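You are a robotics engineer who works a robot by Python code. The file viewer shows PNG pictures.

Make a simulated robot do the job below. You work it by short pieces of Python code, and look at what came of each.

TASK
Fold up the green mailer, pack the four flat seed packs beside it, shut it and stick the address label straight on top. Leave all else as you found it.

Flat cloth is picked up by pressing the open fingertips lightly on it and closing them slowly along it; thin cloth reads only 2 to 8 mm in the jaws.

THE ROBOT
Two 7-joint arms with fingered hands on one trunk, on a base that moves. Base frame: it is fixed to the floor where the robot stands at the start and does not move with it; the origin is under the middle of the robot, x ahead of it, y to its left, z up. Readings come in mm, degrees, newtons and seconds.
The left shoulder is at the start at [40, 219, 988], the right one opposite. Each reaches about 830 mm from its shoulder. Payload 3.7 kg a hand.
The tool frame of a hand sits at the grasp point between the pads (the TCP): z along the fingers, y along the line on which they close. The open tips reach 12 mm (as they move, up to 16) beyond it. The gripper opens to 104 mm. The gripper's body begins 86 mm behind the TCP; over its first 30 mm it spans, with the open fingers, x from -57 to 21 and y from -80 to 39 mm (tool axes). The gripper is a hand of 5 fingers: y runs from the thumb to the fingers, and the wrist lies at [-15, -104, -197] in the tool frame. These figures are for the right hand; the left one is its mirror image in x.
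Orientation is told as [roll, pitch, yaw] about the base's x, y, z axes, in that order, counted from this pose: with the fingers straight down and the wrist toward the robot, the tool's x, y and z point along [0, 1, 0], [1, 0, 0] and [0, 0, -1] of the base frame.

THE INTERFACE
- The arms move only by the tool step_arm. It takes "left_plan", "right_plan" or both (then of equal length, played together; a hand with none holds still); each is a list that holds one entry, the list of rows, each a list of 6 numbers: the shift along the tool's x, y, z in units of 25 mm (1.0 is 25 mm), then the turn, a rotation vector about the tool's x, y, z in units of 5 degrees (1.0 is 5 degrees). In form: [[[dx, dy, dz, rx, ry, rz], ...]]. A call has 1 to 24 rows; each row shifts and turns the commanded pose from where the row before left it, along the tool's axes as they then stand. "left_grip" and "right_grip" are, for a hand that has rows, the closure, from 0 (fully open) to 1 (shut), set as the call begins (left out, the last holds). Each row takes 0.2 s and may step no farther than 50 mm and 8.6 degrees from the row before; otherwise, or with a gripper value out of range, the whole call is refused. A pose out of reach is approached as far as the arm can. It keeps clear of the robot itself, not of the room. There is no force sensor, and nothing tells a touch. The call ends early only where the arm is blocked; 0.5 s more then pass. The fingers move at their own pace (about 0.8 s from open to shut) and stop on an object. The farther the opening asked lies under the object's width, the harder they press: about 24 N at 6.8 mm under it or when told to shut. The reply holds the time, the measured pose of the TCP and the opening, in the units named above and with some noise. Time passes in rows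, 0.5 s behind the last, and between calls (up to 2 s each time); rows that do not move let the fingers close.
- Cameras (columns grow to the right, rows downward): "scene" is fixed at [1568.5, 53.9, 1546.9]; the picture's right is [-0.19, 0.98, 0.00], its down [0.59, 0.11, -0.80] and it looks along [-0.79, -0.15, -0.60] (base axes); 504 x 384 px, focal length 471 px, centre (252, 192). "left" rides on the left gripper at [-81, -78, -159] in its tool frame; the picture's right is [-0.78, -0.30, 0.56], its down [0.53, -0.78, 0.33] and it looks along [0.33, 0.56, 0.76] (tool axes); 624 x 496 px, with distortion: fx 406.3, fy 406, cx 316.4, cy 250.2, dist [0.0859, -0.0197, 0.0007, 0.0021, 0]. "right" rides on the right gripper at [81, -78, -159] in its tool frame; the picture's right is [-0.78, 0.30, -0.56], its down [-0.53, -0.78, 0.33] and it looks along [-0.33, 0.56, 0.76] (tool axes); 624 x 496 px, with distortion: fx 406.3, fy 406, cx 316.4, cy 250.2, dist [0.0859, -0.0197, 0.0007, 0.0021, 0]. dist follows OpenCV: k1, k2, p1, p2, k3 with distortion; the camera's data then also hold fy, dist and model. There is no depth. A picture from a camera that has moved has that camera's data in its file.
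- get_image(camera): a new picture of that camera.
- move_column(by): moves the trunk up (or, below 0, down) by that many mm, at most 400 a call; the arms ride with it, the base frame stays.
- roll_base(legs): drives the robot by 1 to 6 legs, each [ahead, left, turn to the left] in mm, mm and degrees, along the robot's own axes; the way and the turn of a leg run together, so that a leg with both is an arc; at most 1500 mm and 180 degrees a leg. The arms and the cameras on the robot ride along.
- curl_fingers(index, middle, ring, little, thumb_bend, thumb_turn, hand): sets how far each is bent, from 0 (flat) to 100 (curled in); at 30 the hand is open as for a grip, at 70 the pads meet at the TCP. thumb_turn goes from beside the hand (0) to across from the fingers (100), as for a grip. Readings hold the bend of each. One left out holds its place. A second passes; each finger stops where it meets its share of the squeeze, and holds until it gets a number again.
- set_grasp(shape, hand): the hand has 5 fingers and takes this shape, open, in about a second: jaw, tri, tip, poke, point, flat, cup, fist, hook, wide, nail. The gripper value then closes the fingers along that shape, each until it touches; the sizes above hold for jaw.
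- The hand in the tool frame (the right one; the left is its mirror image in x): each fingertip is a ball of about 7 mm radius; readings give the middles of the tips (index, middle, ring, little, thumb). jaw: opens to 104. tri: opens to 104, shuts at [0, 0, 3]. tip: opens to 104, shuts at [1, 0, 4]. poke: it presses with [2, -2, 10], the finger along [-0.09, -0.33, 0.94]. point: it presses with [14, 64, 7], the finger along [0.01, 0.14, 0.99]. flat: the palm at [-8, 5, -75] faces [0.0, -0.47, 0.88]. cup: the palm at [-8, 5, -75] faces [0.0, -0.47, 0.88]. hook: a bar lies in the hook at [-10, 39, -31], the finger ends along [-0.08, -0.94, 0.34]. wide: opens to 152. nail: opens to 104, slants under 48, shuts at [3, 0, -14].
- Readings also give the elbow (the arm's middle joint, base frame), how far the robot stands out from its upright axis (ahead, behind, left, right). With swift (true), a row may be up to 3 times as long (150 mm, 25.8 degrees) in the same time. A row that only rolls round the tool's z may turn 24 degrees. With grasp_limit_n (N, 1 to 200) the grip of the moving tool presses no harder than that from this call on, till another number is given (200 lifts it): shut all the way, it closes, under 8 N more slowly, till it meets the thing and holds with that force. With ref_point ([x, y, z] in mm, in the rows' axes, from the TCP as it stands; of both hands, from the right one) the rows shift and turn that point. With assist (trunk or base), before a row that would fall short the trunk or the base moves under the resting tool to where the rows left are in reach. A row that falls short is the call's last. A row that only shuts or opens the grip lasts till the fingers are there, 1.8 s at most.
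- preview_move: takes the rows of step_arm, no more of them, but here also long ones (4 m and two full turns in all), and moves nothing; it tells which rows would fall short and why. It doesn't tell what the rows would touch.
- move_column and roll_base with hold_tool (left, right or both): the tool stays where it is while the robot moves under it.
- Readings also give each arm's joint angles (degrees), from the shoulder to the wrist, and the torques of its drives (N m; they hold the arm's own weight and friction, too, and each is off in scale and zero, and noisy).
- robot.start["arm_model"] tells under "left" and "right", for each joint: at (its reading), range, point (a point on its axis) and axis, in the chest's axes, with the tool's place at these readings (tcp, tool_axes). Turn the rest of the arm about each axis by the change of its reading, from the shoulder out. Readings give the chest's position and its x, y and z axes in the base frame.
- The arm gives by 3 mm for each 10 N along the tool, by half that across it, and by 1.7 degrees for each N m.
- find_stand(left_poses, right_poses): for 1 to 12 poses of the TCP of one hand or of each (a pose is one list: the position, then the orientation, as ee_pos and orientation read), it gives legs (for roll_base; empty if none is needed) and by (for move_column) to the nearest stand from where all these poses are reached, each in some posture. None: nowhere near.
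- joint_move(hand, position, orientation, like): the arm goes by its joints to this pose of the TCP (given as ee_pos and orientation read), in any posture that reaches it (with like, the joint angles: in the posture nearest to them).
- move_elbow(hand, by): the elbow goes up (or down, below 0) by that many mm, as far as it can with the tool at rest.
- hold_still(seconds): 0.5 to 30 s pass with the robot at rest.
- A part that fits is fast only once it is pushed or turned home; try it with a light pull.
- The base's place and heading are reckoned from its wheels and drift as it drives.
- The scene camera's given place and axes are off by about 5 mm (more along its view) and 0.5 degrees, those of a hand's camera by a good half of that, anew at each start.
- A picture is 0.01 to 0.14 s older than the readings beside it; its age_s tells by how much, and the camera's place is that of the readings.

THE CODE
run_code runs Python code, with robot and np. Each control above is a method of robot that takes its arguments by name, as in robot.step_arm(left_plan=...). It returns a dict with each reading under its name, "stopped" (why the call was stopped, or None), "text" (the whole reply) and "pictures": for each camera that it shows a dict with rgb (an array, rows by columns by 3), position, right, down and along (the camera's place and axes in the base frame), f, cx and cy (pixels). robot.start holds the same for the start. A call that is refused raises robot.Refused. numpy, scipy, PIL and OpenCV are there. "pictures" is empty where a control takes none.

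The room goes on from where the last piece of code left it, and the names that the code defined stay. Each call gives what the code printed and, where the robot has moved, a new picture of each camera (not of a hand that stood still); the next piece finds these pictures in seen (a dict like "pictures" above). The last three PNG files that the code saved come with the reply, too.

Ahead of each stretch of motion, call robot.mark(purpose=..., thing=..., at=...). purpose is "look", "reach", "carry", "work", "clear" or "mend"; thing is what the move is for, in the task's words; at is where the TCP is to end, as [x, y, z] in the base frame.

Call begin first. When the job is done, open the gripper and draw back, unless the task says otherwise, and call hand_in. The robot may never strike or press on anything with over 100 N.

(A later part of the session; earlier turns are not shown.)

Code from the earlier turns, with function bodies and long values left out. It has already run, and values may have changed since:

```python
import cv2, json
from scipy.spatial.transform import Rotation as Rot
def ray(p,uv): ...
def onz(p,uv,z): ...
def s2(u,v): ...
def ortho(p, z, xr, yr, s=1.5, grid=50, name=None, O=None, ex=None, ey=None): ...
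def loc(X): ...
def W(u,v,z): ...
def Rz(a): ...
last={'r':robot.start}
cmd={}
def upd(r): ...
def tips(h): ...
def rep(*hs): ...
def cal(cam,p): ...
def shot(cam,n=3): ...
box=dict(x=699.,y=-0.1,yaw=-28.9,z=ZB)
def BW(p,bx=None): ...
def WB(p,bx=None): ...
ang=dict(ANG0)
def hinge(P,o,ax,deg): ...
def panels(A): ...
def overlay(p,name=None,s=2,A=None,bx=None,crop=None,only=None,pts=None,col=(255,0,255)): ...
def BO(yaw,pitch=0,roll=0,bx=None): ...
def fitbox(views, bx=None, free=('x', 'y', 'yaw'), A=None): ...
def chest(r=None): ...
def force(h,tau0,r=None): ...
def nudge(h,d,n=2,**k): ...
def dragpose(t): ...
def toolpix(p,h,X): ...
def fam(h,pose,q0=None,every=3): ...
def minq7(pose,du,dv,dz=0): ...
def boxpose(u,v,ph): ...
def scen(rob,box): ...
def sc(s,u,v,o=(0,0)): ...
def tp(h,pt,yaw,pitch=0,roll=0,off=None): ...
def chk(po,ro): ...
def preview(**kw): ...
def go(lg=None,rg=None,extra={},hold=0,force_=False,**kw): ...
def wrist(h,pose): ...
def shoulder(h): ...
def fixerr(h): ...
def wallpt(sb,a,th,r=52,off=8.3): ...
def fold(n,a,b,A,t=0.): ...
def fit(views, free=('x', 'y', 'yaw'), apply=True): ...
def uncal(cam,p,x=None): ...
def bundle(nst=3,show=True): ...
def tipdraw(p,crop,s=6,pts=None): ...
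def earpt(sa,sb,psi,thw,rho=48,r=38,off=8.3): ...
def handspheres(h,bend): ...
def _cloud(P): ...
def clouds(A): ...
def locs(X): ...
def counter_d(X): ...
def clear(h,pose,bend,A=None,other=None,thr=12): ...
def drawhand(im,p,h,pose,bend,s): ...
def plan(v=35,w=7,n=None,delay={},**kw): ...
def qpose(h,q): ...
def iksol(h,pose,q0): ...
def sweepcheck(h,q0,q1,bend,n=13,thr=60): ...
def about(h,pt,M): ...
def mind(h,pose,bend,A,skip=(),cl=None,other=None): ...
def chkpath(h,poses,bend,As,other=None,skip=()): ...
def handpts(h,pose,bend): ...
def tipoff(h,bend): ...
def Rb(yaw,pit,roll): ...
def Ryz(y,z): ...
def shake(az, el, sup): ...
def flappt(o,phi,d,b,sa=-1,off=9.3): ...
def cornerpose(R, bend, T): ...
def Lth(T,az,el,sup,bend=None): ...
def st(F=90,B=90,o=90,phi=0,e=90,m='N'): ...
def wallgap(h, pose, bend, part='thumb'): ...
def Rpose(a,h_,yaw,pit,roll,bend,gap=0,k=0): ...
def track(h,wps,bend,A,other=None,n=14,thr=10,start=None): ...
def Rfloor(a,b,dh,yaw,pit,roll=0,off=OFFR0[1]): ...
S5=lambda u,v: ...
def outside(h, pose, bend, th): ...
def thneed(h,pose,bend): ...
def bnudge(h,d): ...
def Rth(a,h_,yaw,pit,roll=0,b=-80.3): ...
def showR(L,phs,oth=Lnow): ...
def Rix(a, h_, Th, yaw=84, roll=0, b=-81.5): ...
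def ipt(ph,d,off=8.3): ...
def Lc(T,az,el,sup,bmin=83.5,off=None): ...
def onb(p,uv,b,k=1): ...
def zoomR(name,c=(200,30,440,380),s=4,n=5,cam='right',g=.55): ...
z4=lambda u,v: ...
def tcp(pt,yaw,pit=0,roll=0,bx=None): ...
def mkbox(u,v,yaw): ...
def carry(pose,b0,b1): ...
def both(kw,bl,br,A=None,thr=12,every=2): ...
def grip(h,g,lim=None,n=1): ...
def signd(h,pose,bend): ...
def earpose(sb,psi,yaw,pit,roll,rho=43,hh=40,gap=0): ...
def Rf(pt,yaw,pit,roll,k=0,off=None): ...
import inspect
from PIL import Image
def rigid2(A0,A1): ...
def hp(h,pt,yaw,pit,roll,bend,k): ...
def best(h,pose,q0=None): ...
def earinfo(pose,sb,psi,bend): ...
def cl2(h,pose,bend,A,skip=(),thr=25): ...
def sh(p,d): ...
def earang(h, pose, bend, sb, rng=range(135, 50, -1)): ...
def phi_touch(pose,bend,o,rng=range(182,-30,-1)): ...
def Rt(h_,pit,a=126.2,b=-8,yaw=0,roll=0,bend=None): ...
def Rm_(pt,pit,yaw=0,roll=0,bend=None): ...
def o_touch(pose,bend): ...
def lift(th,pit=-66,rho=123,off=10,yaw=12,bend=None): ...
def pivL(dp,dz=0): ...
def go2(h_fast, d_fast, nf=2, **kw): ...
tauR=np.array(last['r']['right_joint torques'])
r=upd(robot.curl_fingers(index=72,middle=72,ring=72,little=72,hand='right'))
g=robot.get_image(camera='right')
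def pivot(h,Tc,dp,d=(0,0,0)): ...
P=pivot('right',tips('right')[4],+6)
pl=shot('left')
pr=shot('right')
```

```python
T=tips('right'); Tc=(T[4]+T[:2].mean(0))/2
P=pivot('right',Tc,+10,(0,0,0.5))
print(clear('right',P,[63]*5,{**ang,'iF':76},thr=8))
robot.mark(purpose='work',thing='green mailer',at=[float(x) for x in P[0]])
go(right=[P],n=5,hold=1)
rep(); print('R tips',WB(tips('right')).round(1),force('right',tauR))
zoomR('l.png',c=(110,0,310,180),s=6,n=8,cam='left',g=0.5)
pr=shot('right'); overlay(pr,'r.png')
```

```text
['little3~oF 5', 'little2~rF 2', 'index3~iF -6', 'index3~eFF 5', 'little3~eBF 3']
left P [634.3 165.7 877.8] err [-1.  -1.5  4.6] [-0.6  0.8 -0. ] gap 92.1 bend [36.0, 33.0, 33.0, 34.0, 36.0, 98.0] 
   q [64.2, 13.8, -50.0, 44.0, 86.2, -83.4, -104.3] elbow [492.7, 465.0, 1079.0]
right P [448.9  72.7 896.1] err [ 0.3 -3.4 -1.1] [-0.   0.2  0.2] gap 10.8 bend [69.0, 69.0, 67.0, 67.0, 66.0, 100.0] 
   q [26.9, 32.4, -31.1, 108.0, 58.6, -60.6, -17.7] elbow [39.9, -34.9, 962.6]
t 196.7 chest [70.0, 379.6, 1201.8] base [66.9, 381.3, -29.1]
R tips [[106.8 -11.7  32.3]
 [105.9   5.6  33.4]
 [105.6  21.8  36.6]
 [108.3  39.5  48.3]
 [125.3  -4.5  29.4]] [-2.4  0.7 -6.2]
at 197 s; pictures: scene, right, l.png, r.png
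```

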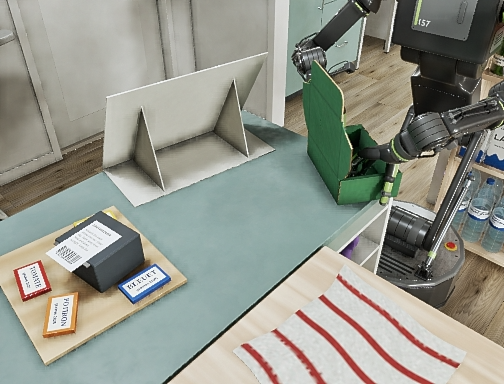

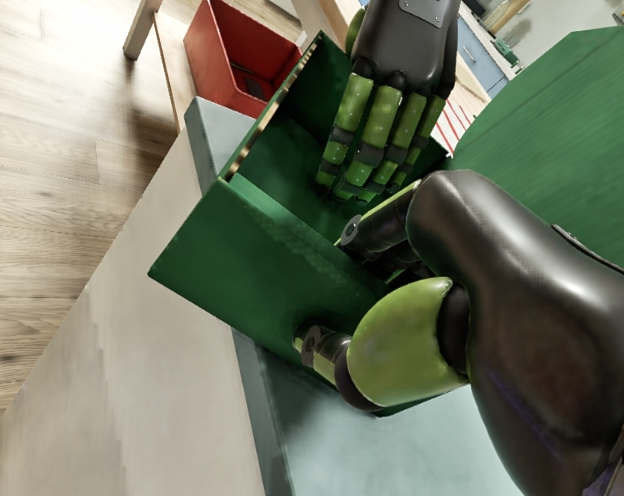

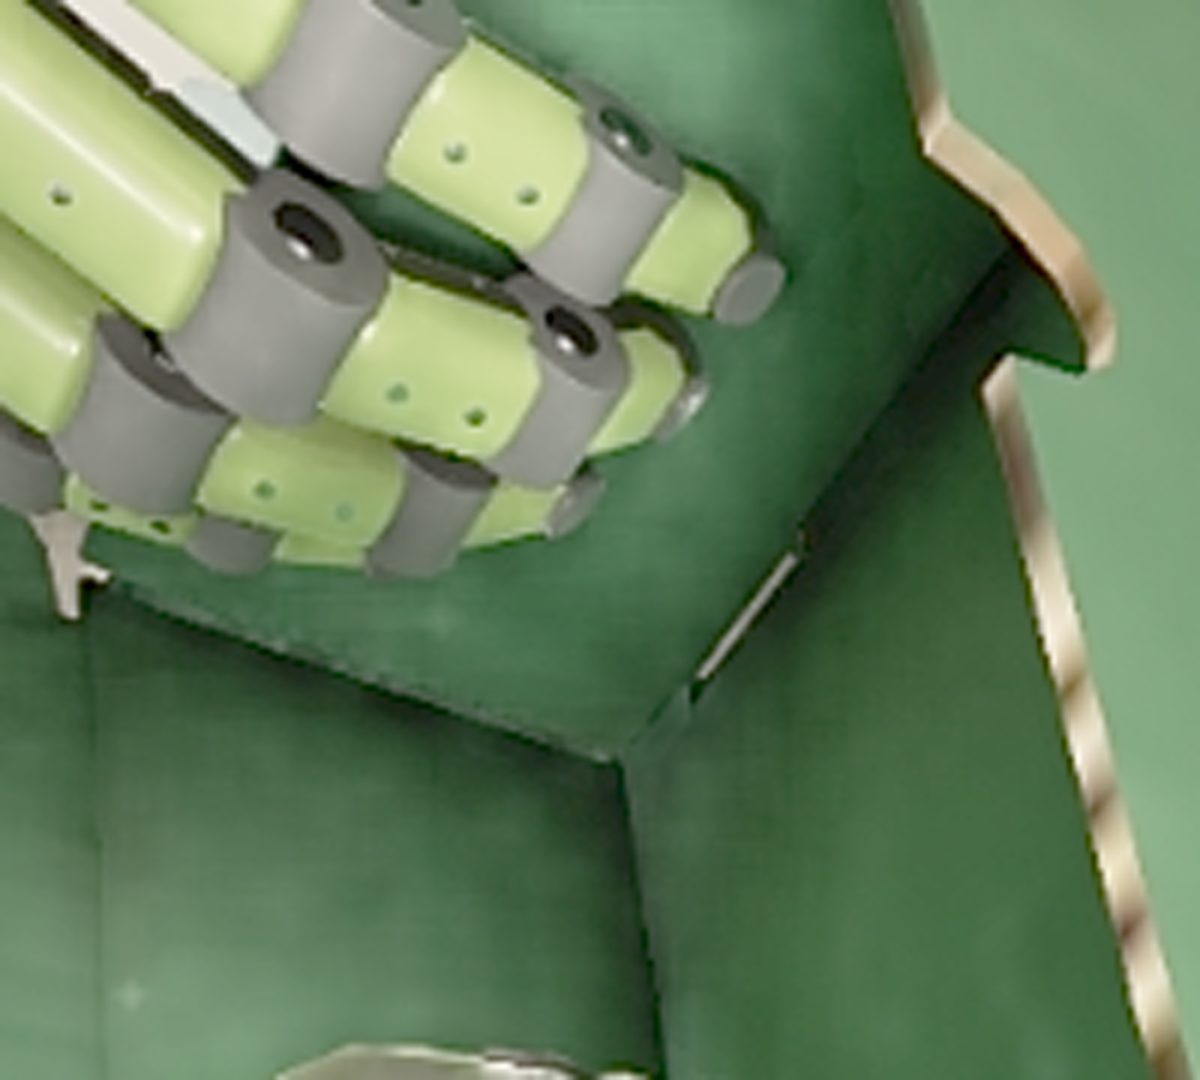

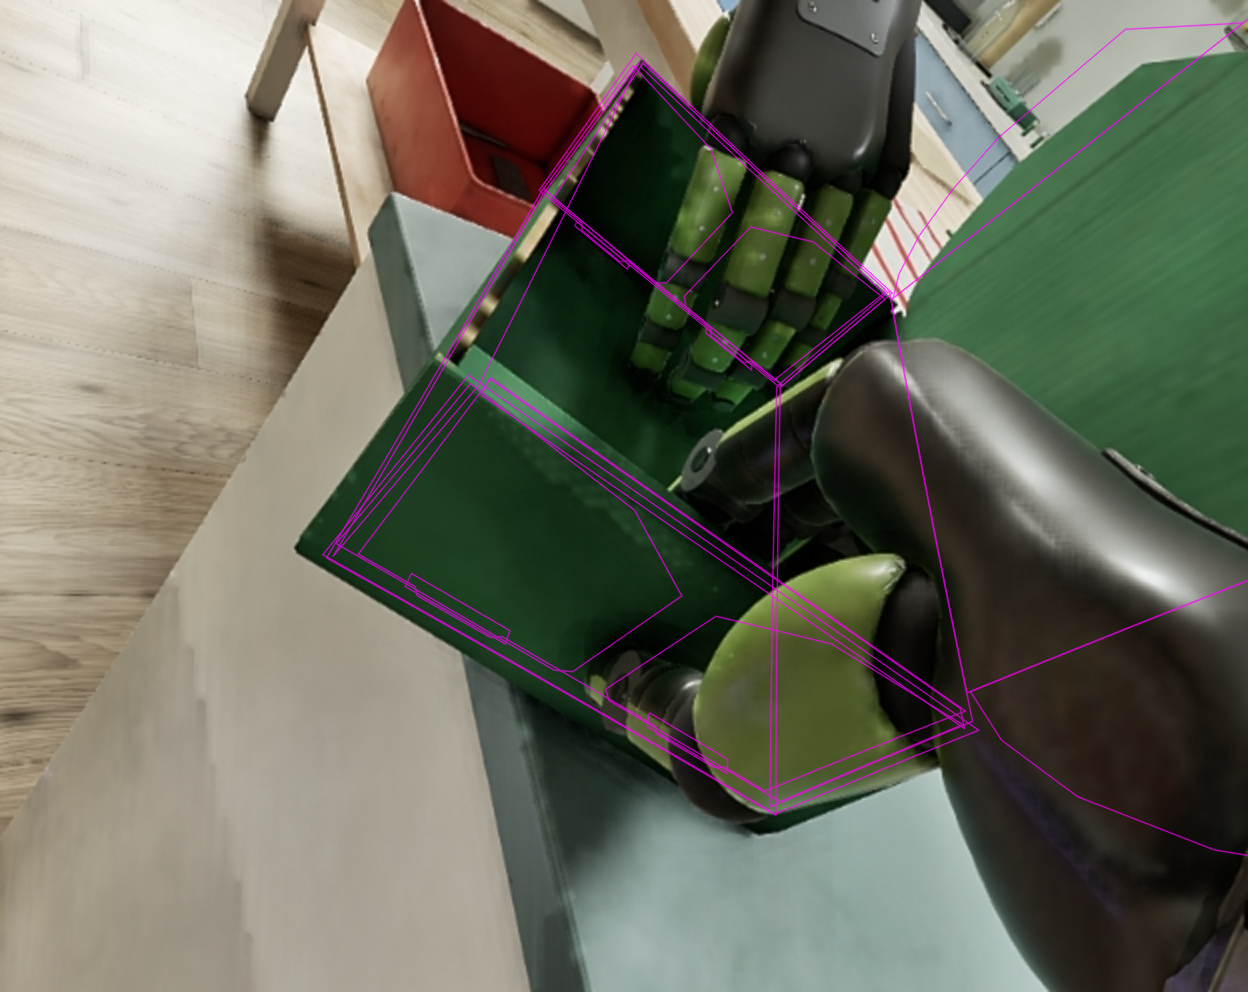

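```python
T=tips('right'); Tc=(T[4]+T[:2].mean(0))/2
P=pivot('right',Tc,-16,(0,0,-5))
robot.mark(purpose='work',thing='green mailer',at=[float(x) for x in P[0]])
r=go(right=[P],n=5,hold=1)
print([l for l in r['text'].split('\n') if not l.startswith(('left_','right_','chest','trunk','stands','robot x'))])
rep(); print('R tips',WB(tips('right')).round(1),force('right',tauR))
zoomR('l.png',c=(110,0,310,180),s=6,n=8,cam='left',g=0.5)
pr=shot('right'); overlay(pr,'r.png')
```

```text
['time_s: 198.4', "right joints allow a turn about the tool's z of: [90.0, -170.0]"]
left P [635.8 168.9 877.8] err [0.5 1.7 4.6] [-0.3  0.5  0.2] gap 97.0 bend [34.0, 33.0, 33.0, 34.0, 32.0, 98.0] 
   q [64.3, 13.8, -50.1, 43.7, 85.9, -83.4, -104.4] elbow [489.7, 465.3, 1077.3]
right P [452.2  74.4 894.6] err [ 2.9 -2.   2.5] [-0.  -0.2 -0.3] gap 10.4 bend [70.0, 70.0, 68.0, 70.0, 66.0, 100.0] 
   q [38.0, 28.0, -38.3, 103.6, 53.4, -77.4, -9.2] elbow [93.1, -39.2, 986.0]
t 198.4 chest [70.4, 379.9, 1201.8] base [66.9, 381.3, -29.1]
R tips [[103.2 -11.4  29.4]
 [104.3   6.3  28.9]
 [101.5  21.8  32.1]
 [105.7  38.4  43.4]
 [122.6  -4.8  28.5]] [-5.2 -0.3  0.1]
at 198 s; pictures: scene, right, left, l.png, r.png
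```

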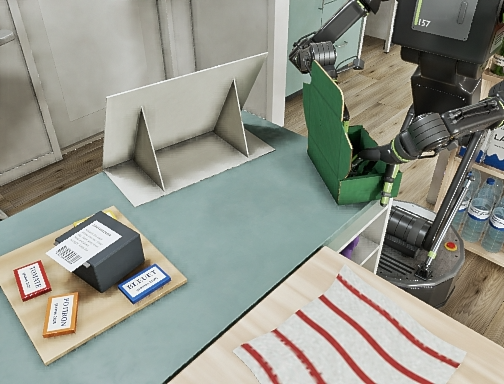

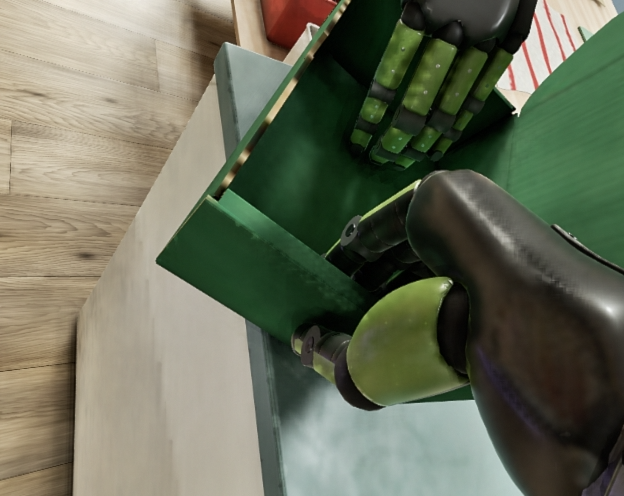

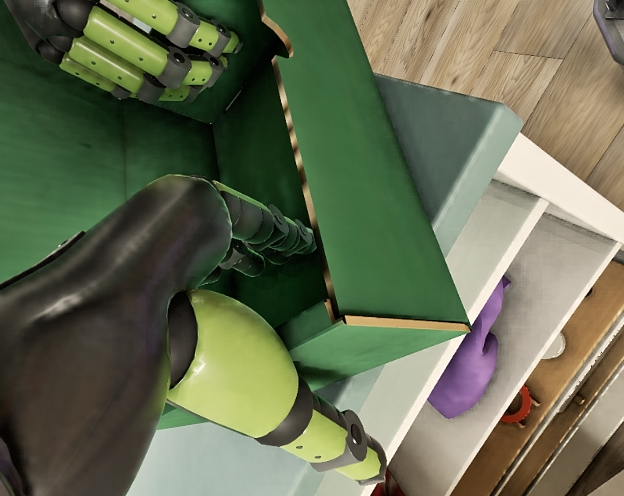

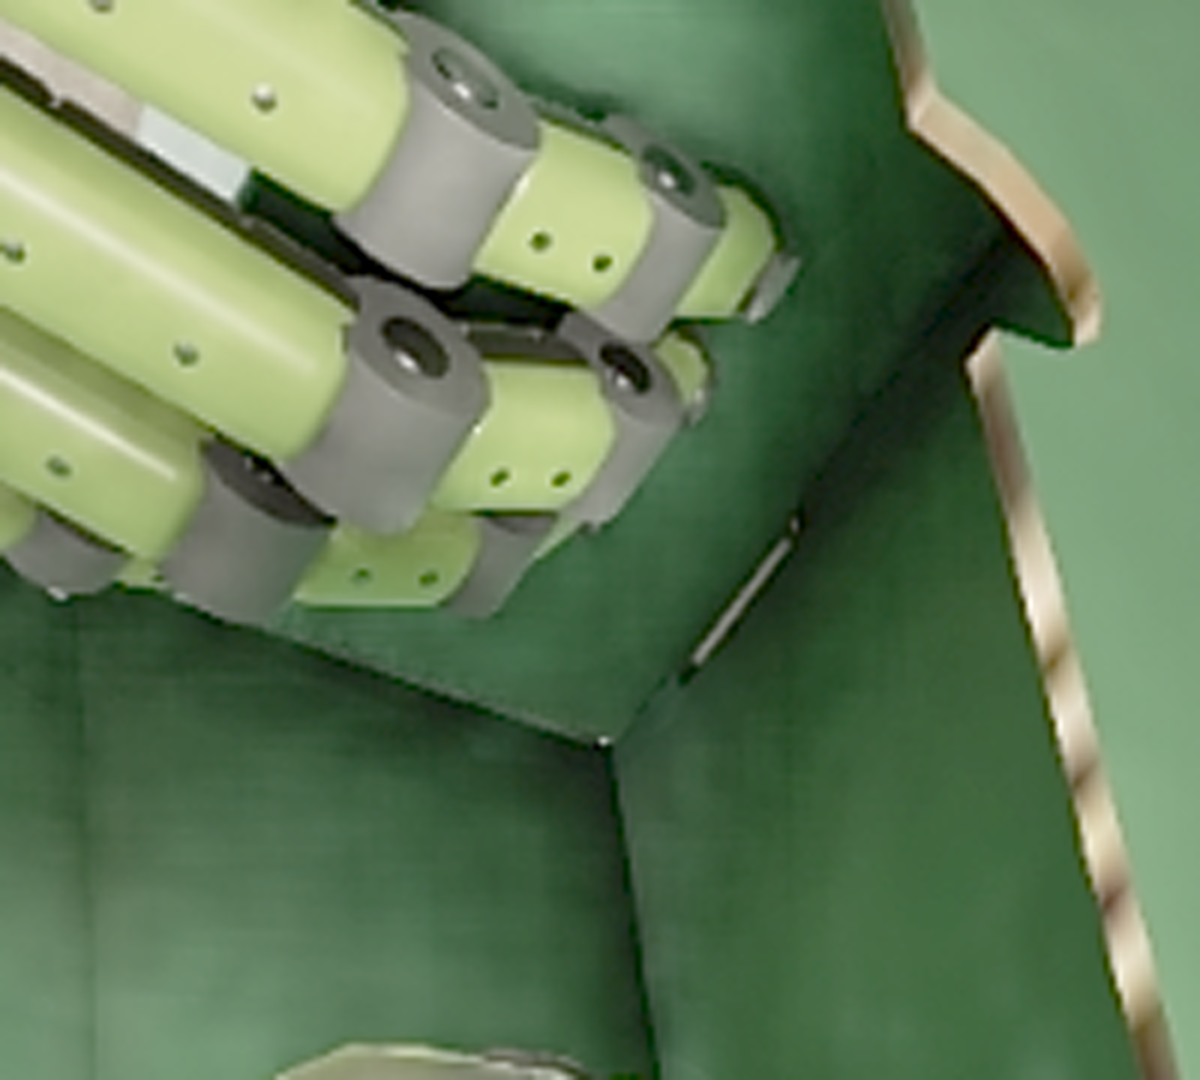

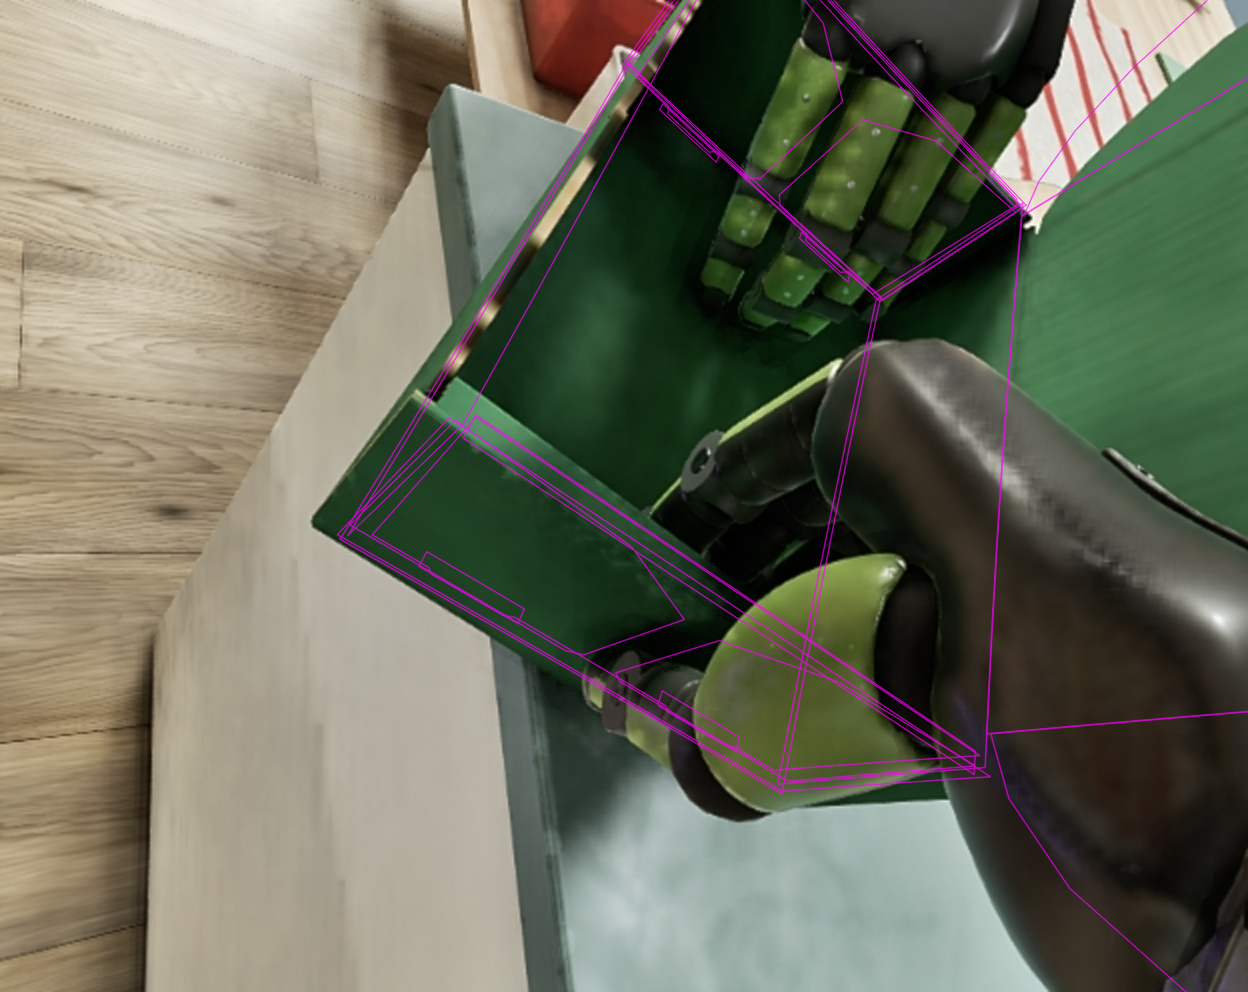

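```python
T=tips('right'); Tc=(T[4]+T[:2].mean(0))/2
P=pivot('right',Tc,-6,(1,0,-5))
robot.mark(purpose='work',thing='green mailer',at=[float(x) for x in P[0]])
r=go(right=[P],n=3,hold=1)
rep(); print('R tips',WB(tips('right')).round(1),force('right',tauR))
zoomR('l.png',c=(170,40,290,150),s=9,n=10,cam='left',g=0.5)
zoomR('r.png',c=(130,20,420,330),s=4,n=6,cam='right',g=0.5)
```

```text
left P [634.8 168.5 876.4] err [-0.5  1.3  3.2] [-0.1  0.4  0.1] gap 94.5 bend [32.0, 33.0, 33.0, 34.0, 34.0, 98.0] 
   q [64.3, 13.8, -50.2, 43.7, 85.8, -83.4, -104.4] elbow [489.7, 465.3, 1077.3]
right P [450.7  75.1 894. ] err [ 2.3 -0.9  6.8] [-0.3 -0.8 -0.1] gap 10.5 bend [70.0, 70.0, 68.0, 70.0, 66.0, 100.0] 
   q [41.7, 26.0, -41.0, 100.8, 52.4, -82.7, -7.8] elbow [112.0, -41.9, 995.7]
t 199.7 chest [70.8, 381.2, 1201.0] base [66.9, 381.3, -29.1]
R tips [[103.4 -10.8  27.3]
 [105.6   5.1  27.5]
 [103.3  21.4  30.5]
 [102.3  36.2  43.2]
 [123.9  -6.   28.8]] [-3.9  0.9  5.4]
at 200 s; pictures: scene, right, left, l.png, r.png
```

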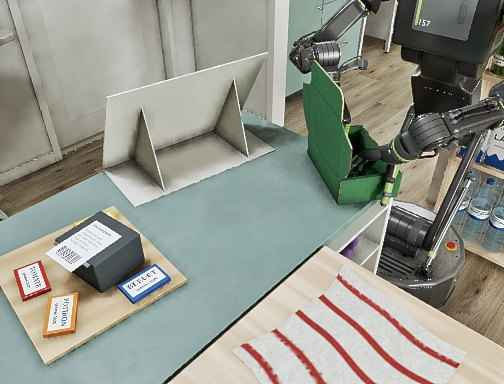

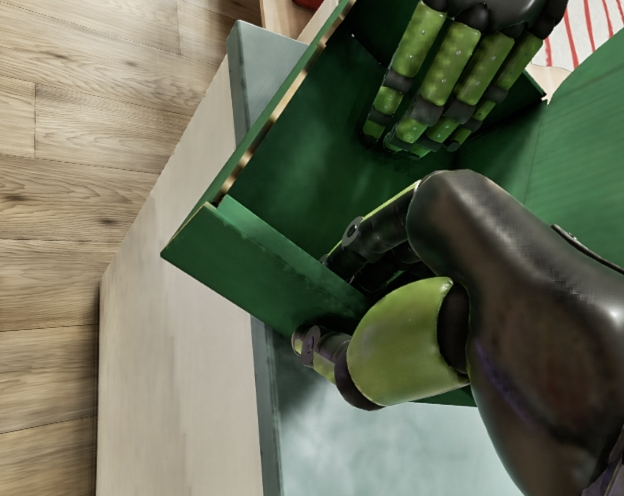

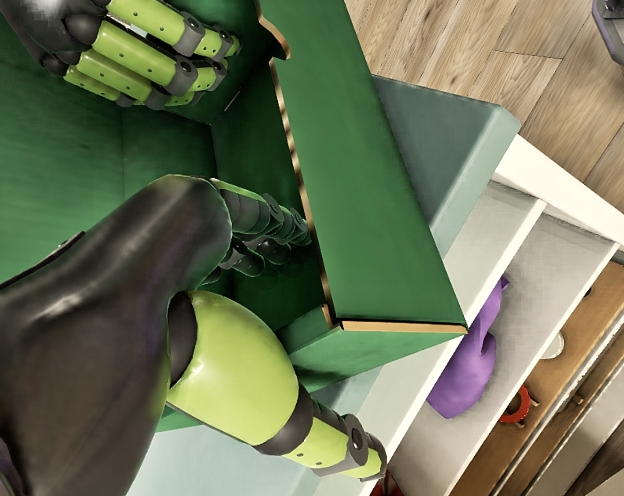

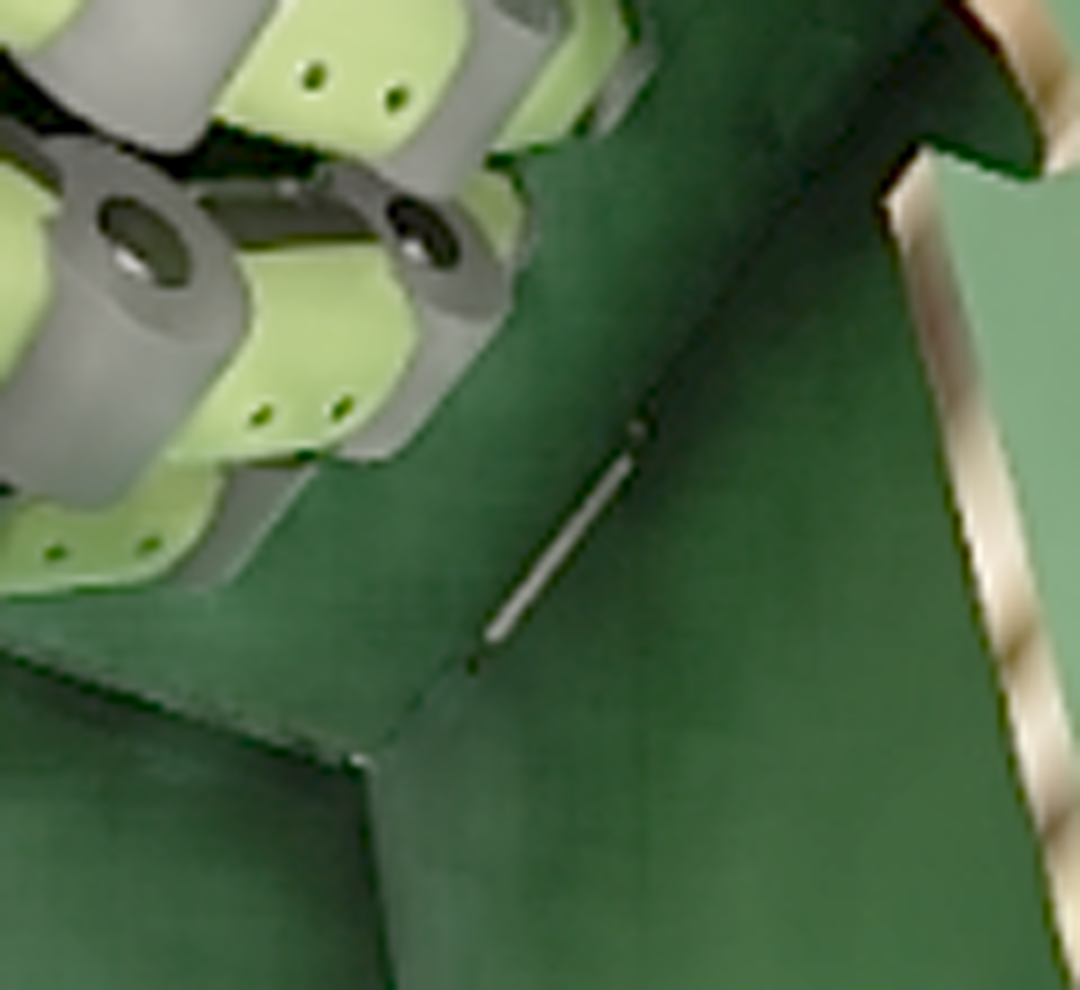

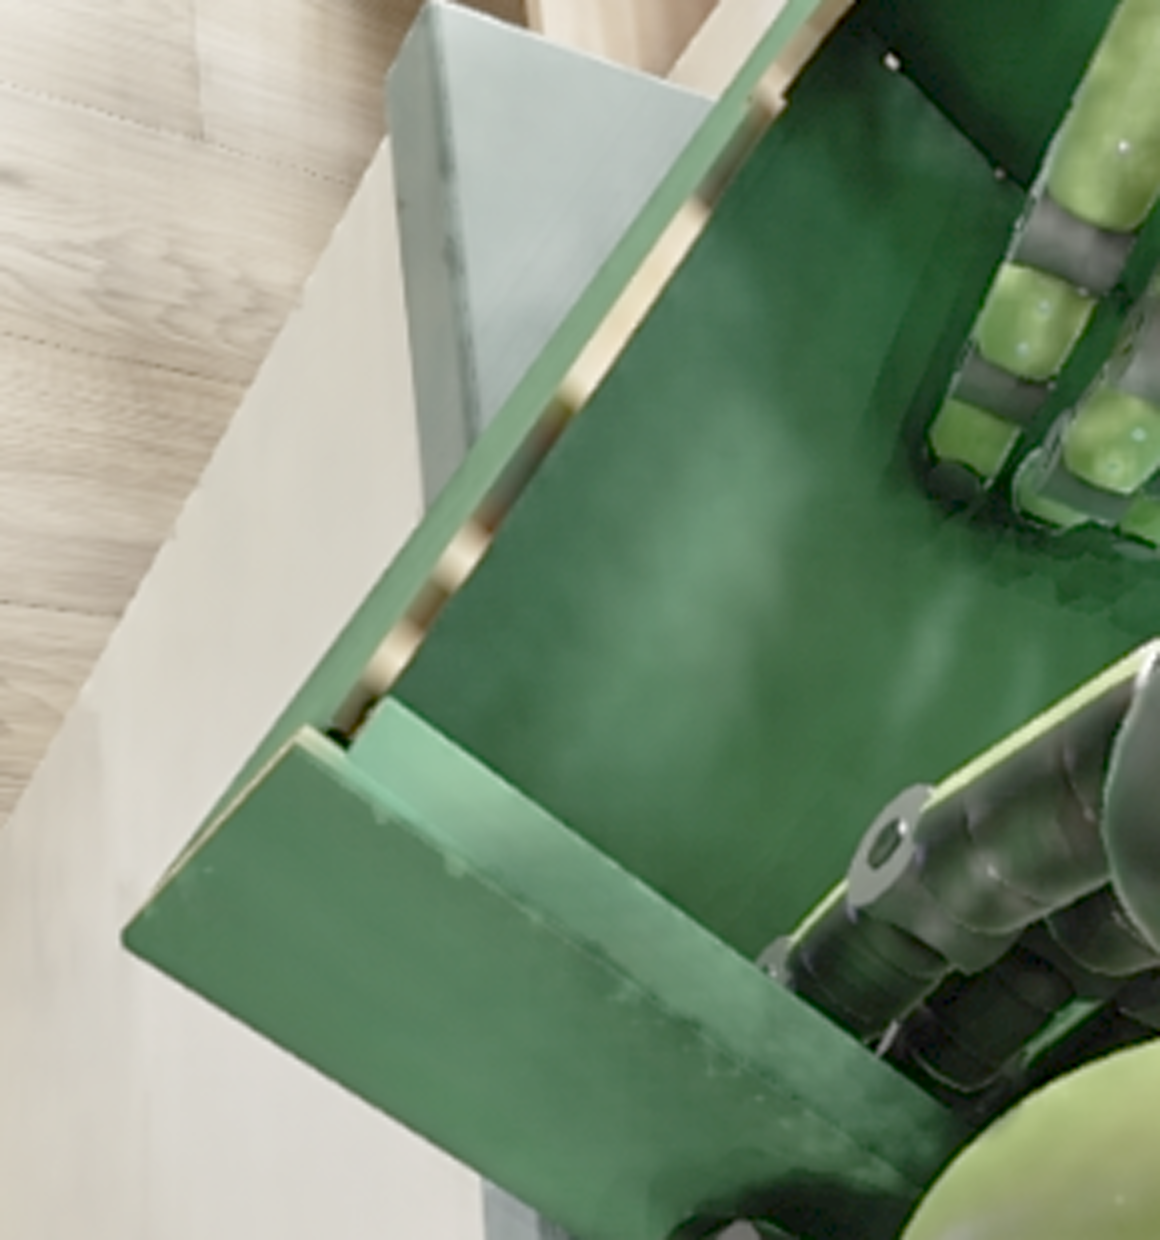

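```python
P=bnudge('right',(0,0,7)); 
robot.mark(purpose='clear',thing='green mailer',at=[float(x) for x in P[0]])
go(right=[P],n=2,rg=0.55,hold=1)
rep(); print('R tips',WB(tips('right')).round(1),force('right',tauR))
zoomR('l.png',c=(110,0,310,180),s=6,n=8,cam='left',g=0.5)
pr=shot('right'); overlay(pr,'r.png')
```

```text
left P [635.1 168.8 877. ] err [-0.2  1.6  3.8] [-0.2  0.6 -0.2] gap 93.9 bend [33.0, 33.0, 33.0, 34.0, 35.0, 98.0] 
   q [64.2, 13.9, -50.2, 44.1, 86.0, -83.6, -104.4] elbow [491.0, 466.8, 1077.5]
right P [448.5  75.1 893.1] err [ 0.1 -0.9 -1.1] [-0.2 -0.2 -0.3] gap 46.5 bend [52.0, 52.0, 52.0, 52.0, 52.0, 100.0] 
   q [41.7, 26.1, -41.1, 101.0, 52.4, -83.2, -7.6] elbow [112.0, -41.9, 995.7]
t 201.6 chest [71.0, 380.8, 1200.8] base [66.9, 381.3, -29.1]
R tips [[ 87.2 -12.8  22.4]
 [ 85.9   4.8  22.1]
 [ 85.8  20.   26.1]
 [ 81.7  36.1  38.9]
 [148.4  -6.7  29.3]] [-1.2  0.1 -3.2]
at 202 s; pictures: scene, right, l.png, r.png
```

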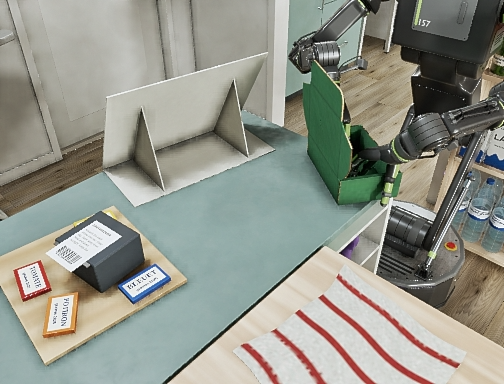

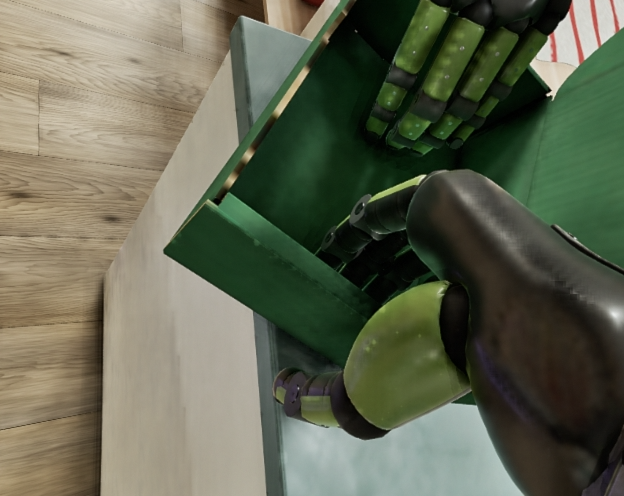

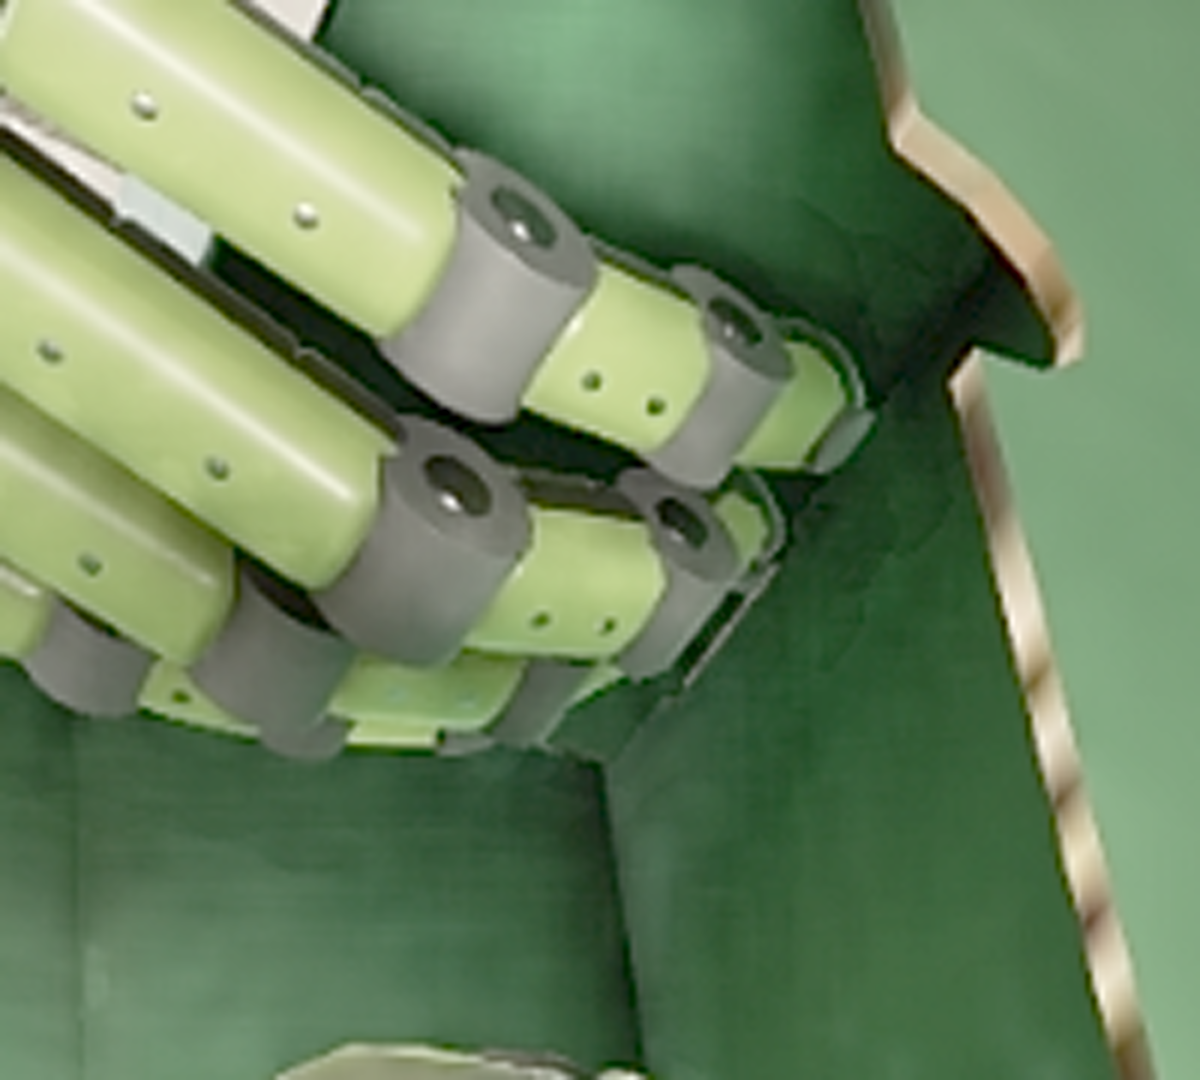

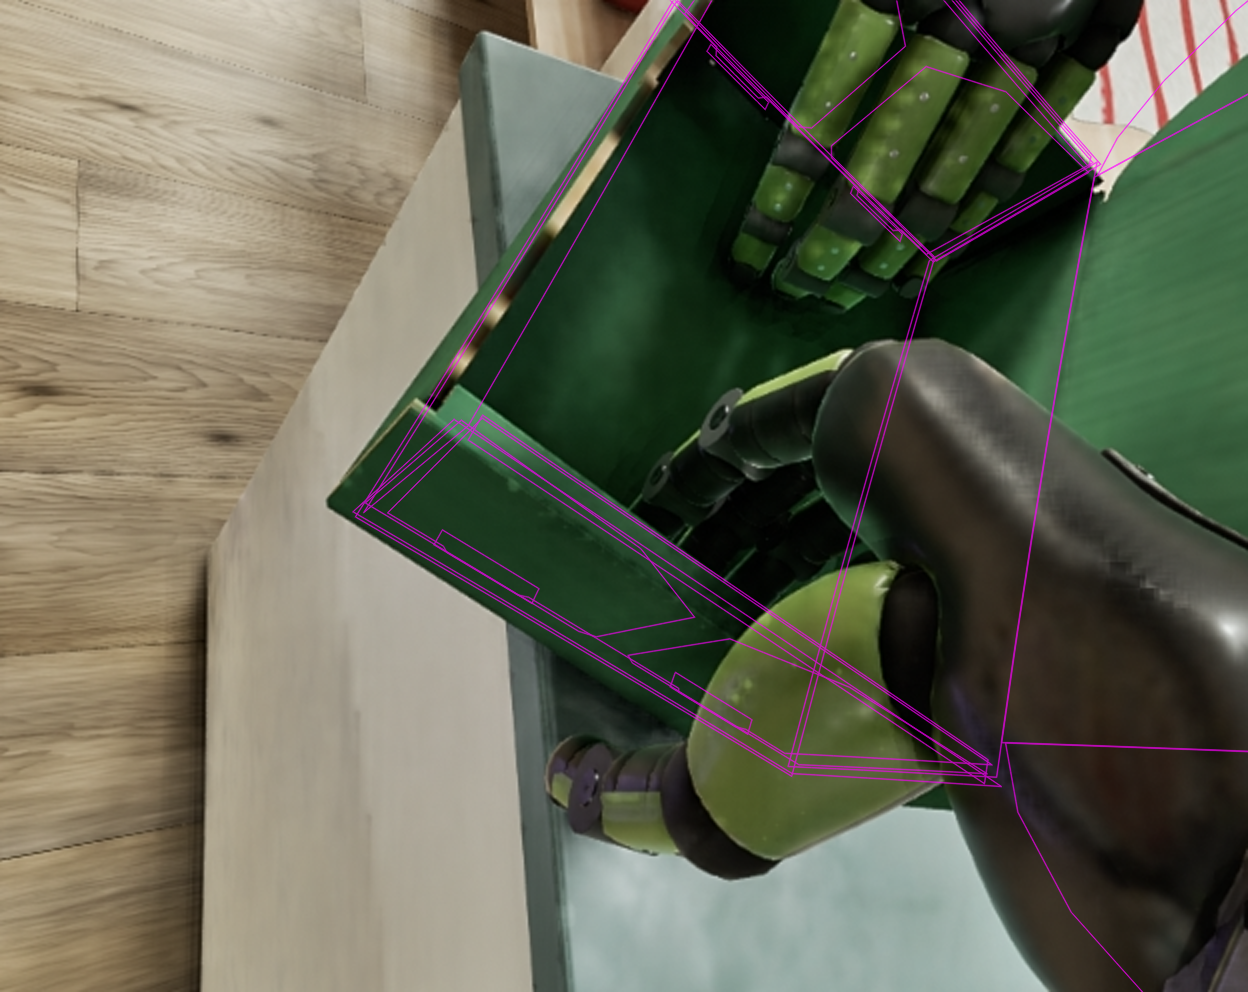

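```python
pl=shot('left'); ps=shot('scene',10)
overlay(pl,'l.png')
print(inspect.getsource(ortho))
eu=W(1,0,0)-W(0,0,0); ev=W(0,1,0)-W(0,0,0)
ortho(ps,884,(230,680),(-420,20),s=2.4,grid=50,name='o.png',O=W(0,0,0)[:2],ex=eu[:2],ey=ev[:2])
for uv in [(0,186),(30,170),(62,153),(290,96),(320,82),(345,70)]: print(uv,loc(onz(ps,uv,0)).round())
for uv in [(287,60),(268,30)]:
    o,d=ray(ps,uv); print(uv,loc(o).round(),(loc(o+d*1000)-loc(o)).round())
```

```text
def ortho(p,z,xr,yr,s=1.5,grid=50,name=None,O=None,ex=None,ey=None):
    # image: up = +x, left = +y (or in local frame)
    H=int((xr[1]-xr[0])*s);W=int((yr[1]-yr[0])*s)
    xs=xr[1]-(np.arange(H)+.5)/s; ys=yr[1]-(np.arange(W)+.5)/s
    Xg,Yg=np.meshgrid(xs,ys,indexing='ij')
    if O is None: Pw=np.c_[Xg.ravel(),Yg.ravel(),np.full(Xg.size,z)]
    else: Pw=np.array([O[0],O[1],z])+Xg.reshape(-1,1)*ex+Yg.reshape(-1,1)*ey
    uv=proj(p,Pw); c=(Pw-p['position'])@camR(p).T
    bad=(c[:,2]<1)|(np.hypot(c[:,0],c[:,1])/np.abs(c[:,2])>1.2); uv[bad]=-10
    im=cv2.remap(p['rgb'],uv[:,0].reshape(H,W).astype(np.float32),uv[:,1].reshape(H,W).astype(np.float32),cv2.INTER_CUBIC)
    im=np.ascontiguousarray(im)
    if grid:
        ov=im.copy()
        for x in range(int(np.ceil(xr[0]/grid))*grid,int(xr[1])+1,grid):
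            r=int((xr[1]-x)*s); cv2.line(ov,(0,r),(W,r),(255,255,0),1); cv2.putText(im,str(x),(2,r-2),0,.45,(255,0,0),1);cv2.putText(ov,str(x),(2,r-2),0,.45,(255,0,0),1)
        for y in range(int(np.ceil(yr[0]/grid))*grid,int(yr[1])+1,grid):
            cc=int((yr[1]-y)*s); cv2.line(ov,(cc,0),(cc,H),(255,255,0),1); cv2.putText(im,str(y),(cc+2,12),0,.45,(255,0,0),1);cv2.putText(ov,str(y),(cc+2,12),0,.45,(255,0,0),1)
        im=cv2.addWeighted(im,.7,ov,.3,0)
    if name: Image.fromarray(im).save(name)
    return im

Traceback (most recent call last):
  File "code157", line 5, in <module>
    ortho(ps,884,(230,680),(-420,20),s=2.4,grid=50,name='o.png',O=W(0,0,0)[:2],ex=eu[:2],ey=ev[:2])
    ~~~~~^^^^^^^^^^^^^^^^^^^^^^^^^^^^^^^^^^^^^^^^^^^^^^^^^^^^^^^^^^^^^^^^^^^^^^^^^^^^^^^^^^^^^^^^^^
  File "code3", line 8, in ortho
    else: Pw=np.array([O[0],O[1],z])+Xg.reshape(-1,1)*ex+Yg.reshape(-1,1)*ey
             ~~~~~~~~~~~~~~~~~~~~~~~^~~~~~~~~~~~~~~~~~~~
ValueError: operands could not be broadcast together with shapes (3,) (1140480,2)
at 202 s; pictures: l.png
```

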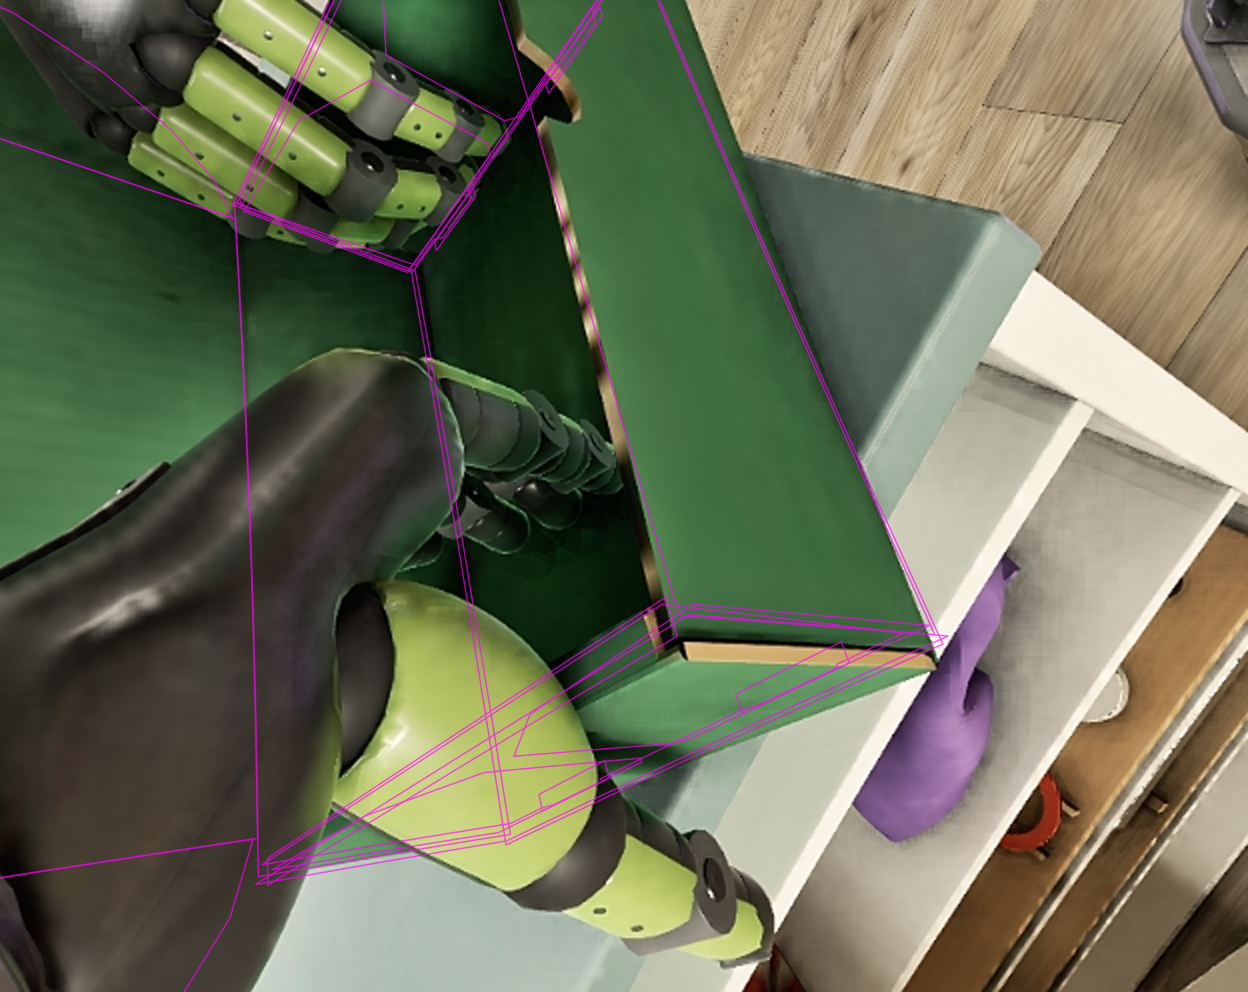

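```python
fit([(pl,[('o',-184.3,-74.5,s2(684,645)),('o',-116,-74.5,s2(930,660)),('base',107,72,s2(420,253))]),
     (pr,[('o',184.3,-74.5,s2(419,402)),('o',116,-74.5,s2(333,498)),('o',-184.3,74.5,s2(1100,181))])])
def lortho(p,z,ur,vr,s=2.4,name='o.png',grid=50):
    im=ortho(p,z,ur,vr,s=s,grid=grid,name=name,O=W(0,0,0)[:2],ex=eu,ey=ev); return im
lortho(ps,884,(230,680),(-420,20))
for uv in [(0,186),(30,170),(62,153),(290,96),(320,82),(345,70)]: print(uv,loc(onz(ps,uv,0)).round())
for uv in [(287,60),(268,30)]:
    o,d=ray(ps,uv); print(uv,loc(o).round(),(loc(o+d*1000)-loc(o)).round())
Image.fromarray(cv2.resize(ps['rgb'][180:384,0:220],None,fx=5,fy=5,interpolation=cv2.INTER_CUBIC)).save('s.png')
```

```text
res [-5.7 -0.9  0.6 -2.1 -0.2  3.4  1.7 -2.4 -1.5 -1.1  2.6 -0.9]
{'x': 553.9, 'y': 119.2, 'yaw': -156.9} local [-183.3   36.4] -128.1
(0, 186) [  -20. -1945.     0.]
(30, 170) [ -209. -1959.     0.]
(62, 153) [ -432. -1976.     0.]
(290, 96) [-1954. -1347.     0.]
(320, 82) [-2307. -1308.     0.]
(345, 70) [-2639. -1275.     0.]
(287, 60) [ 735.  466. 1545.] [-767. -529. -364.]
(268, 30) [ 735.  466. 1545.] [-759. -573. -310.]
at 202 s; pictures: o.png, s.png
```

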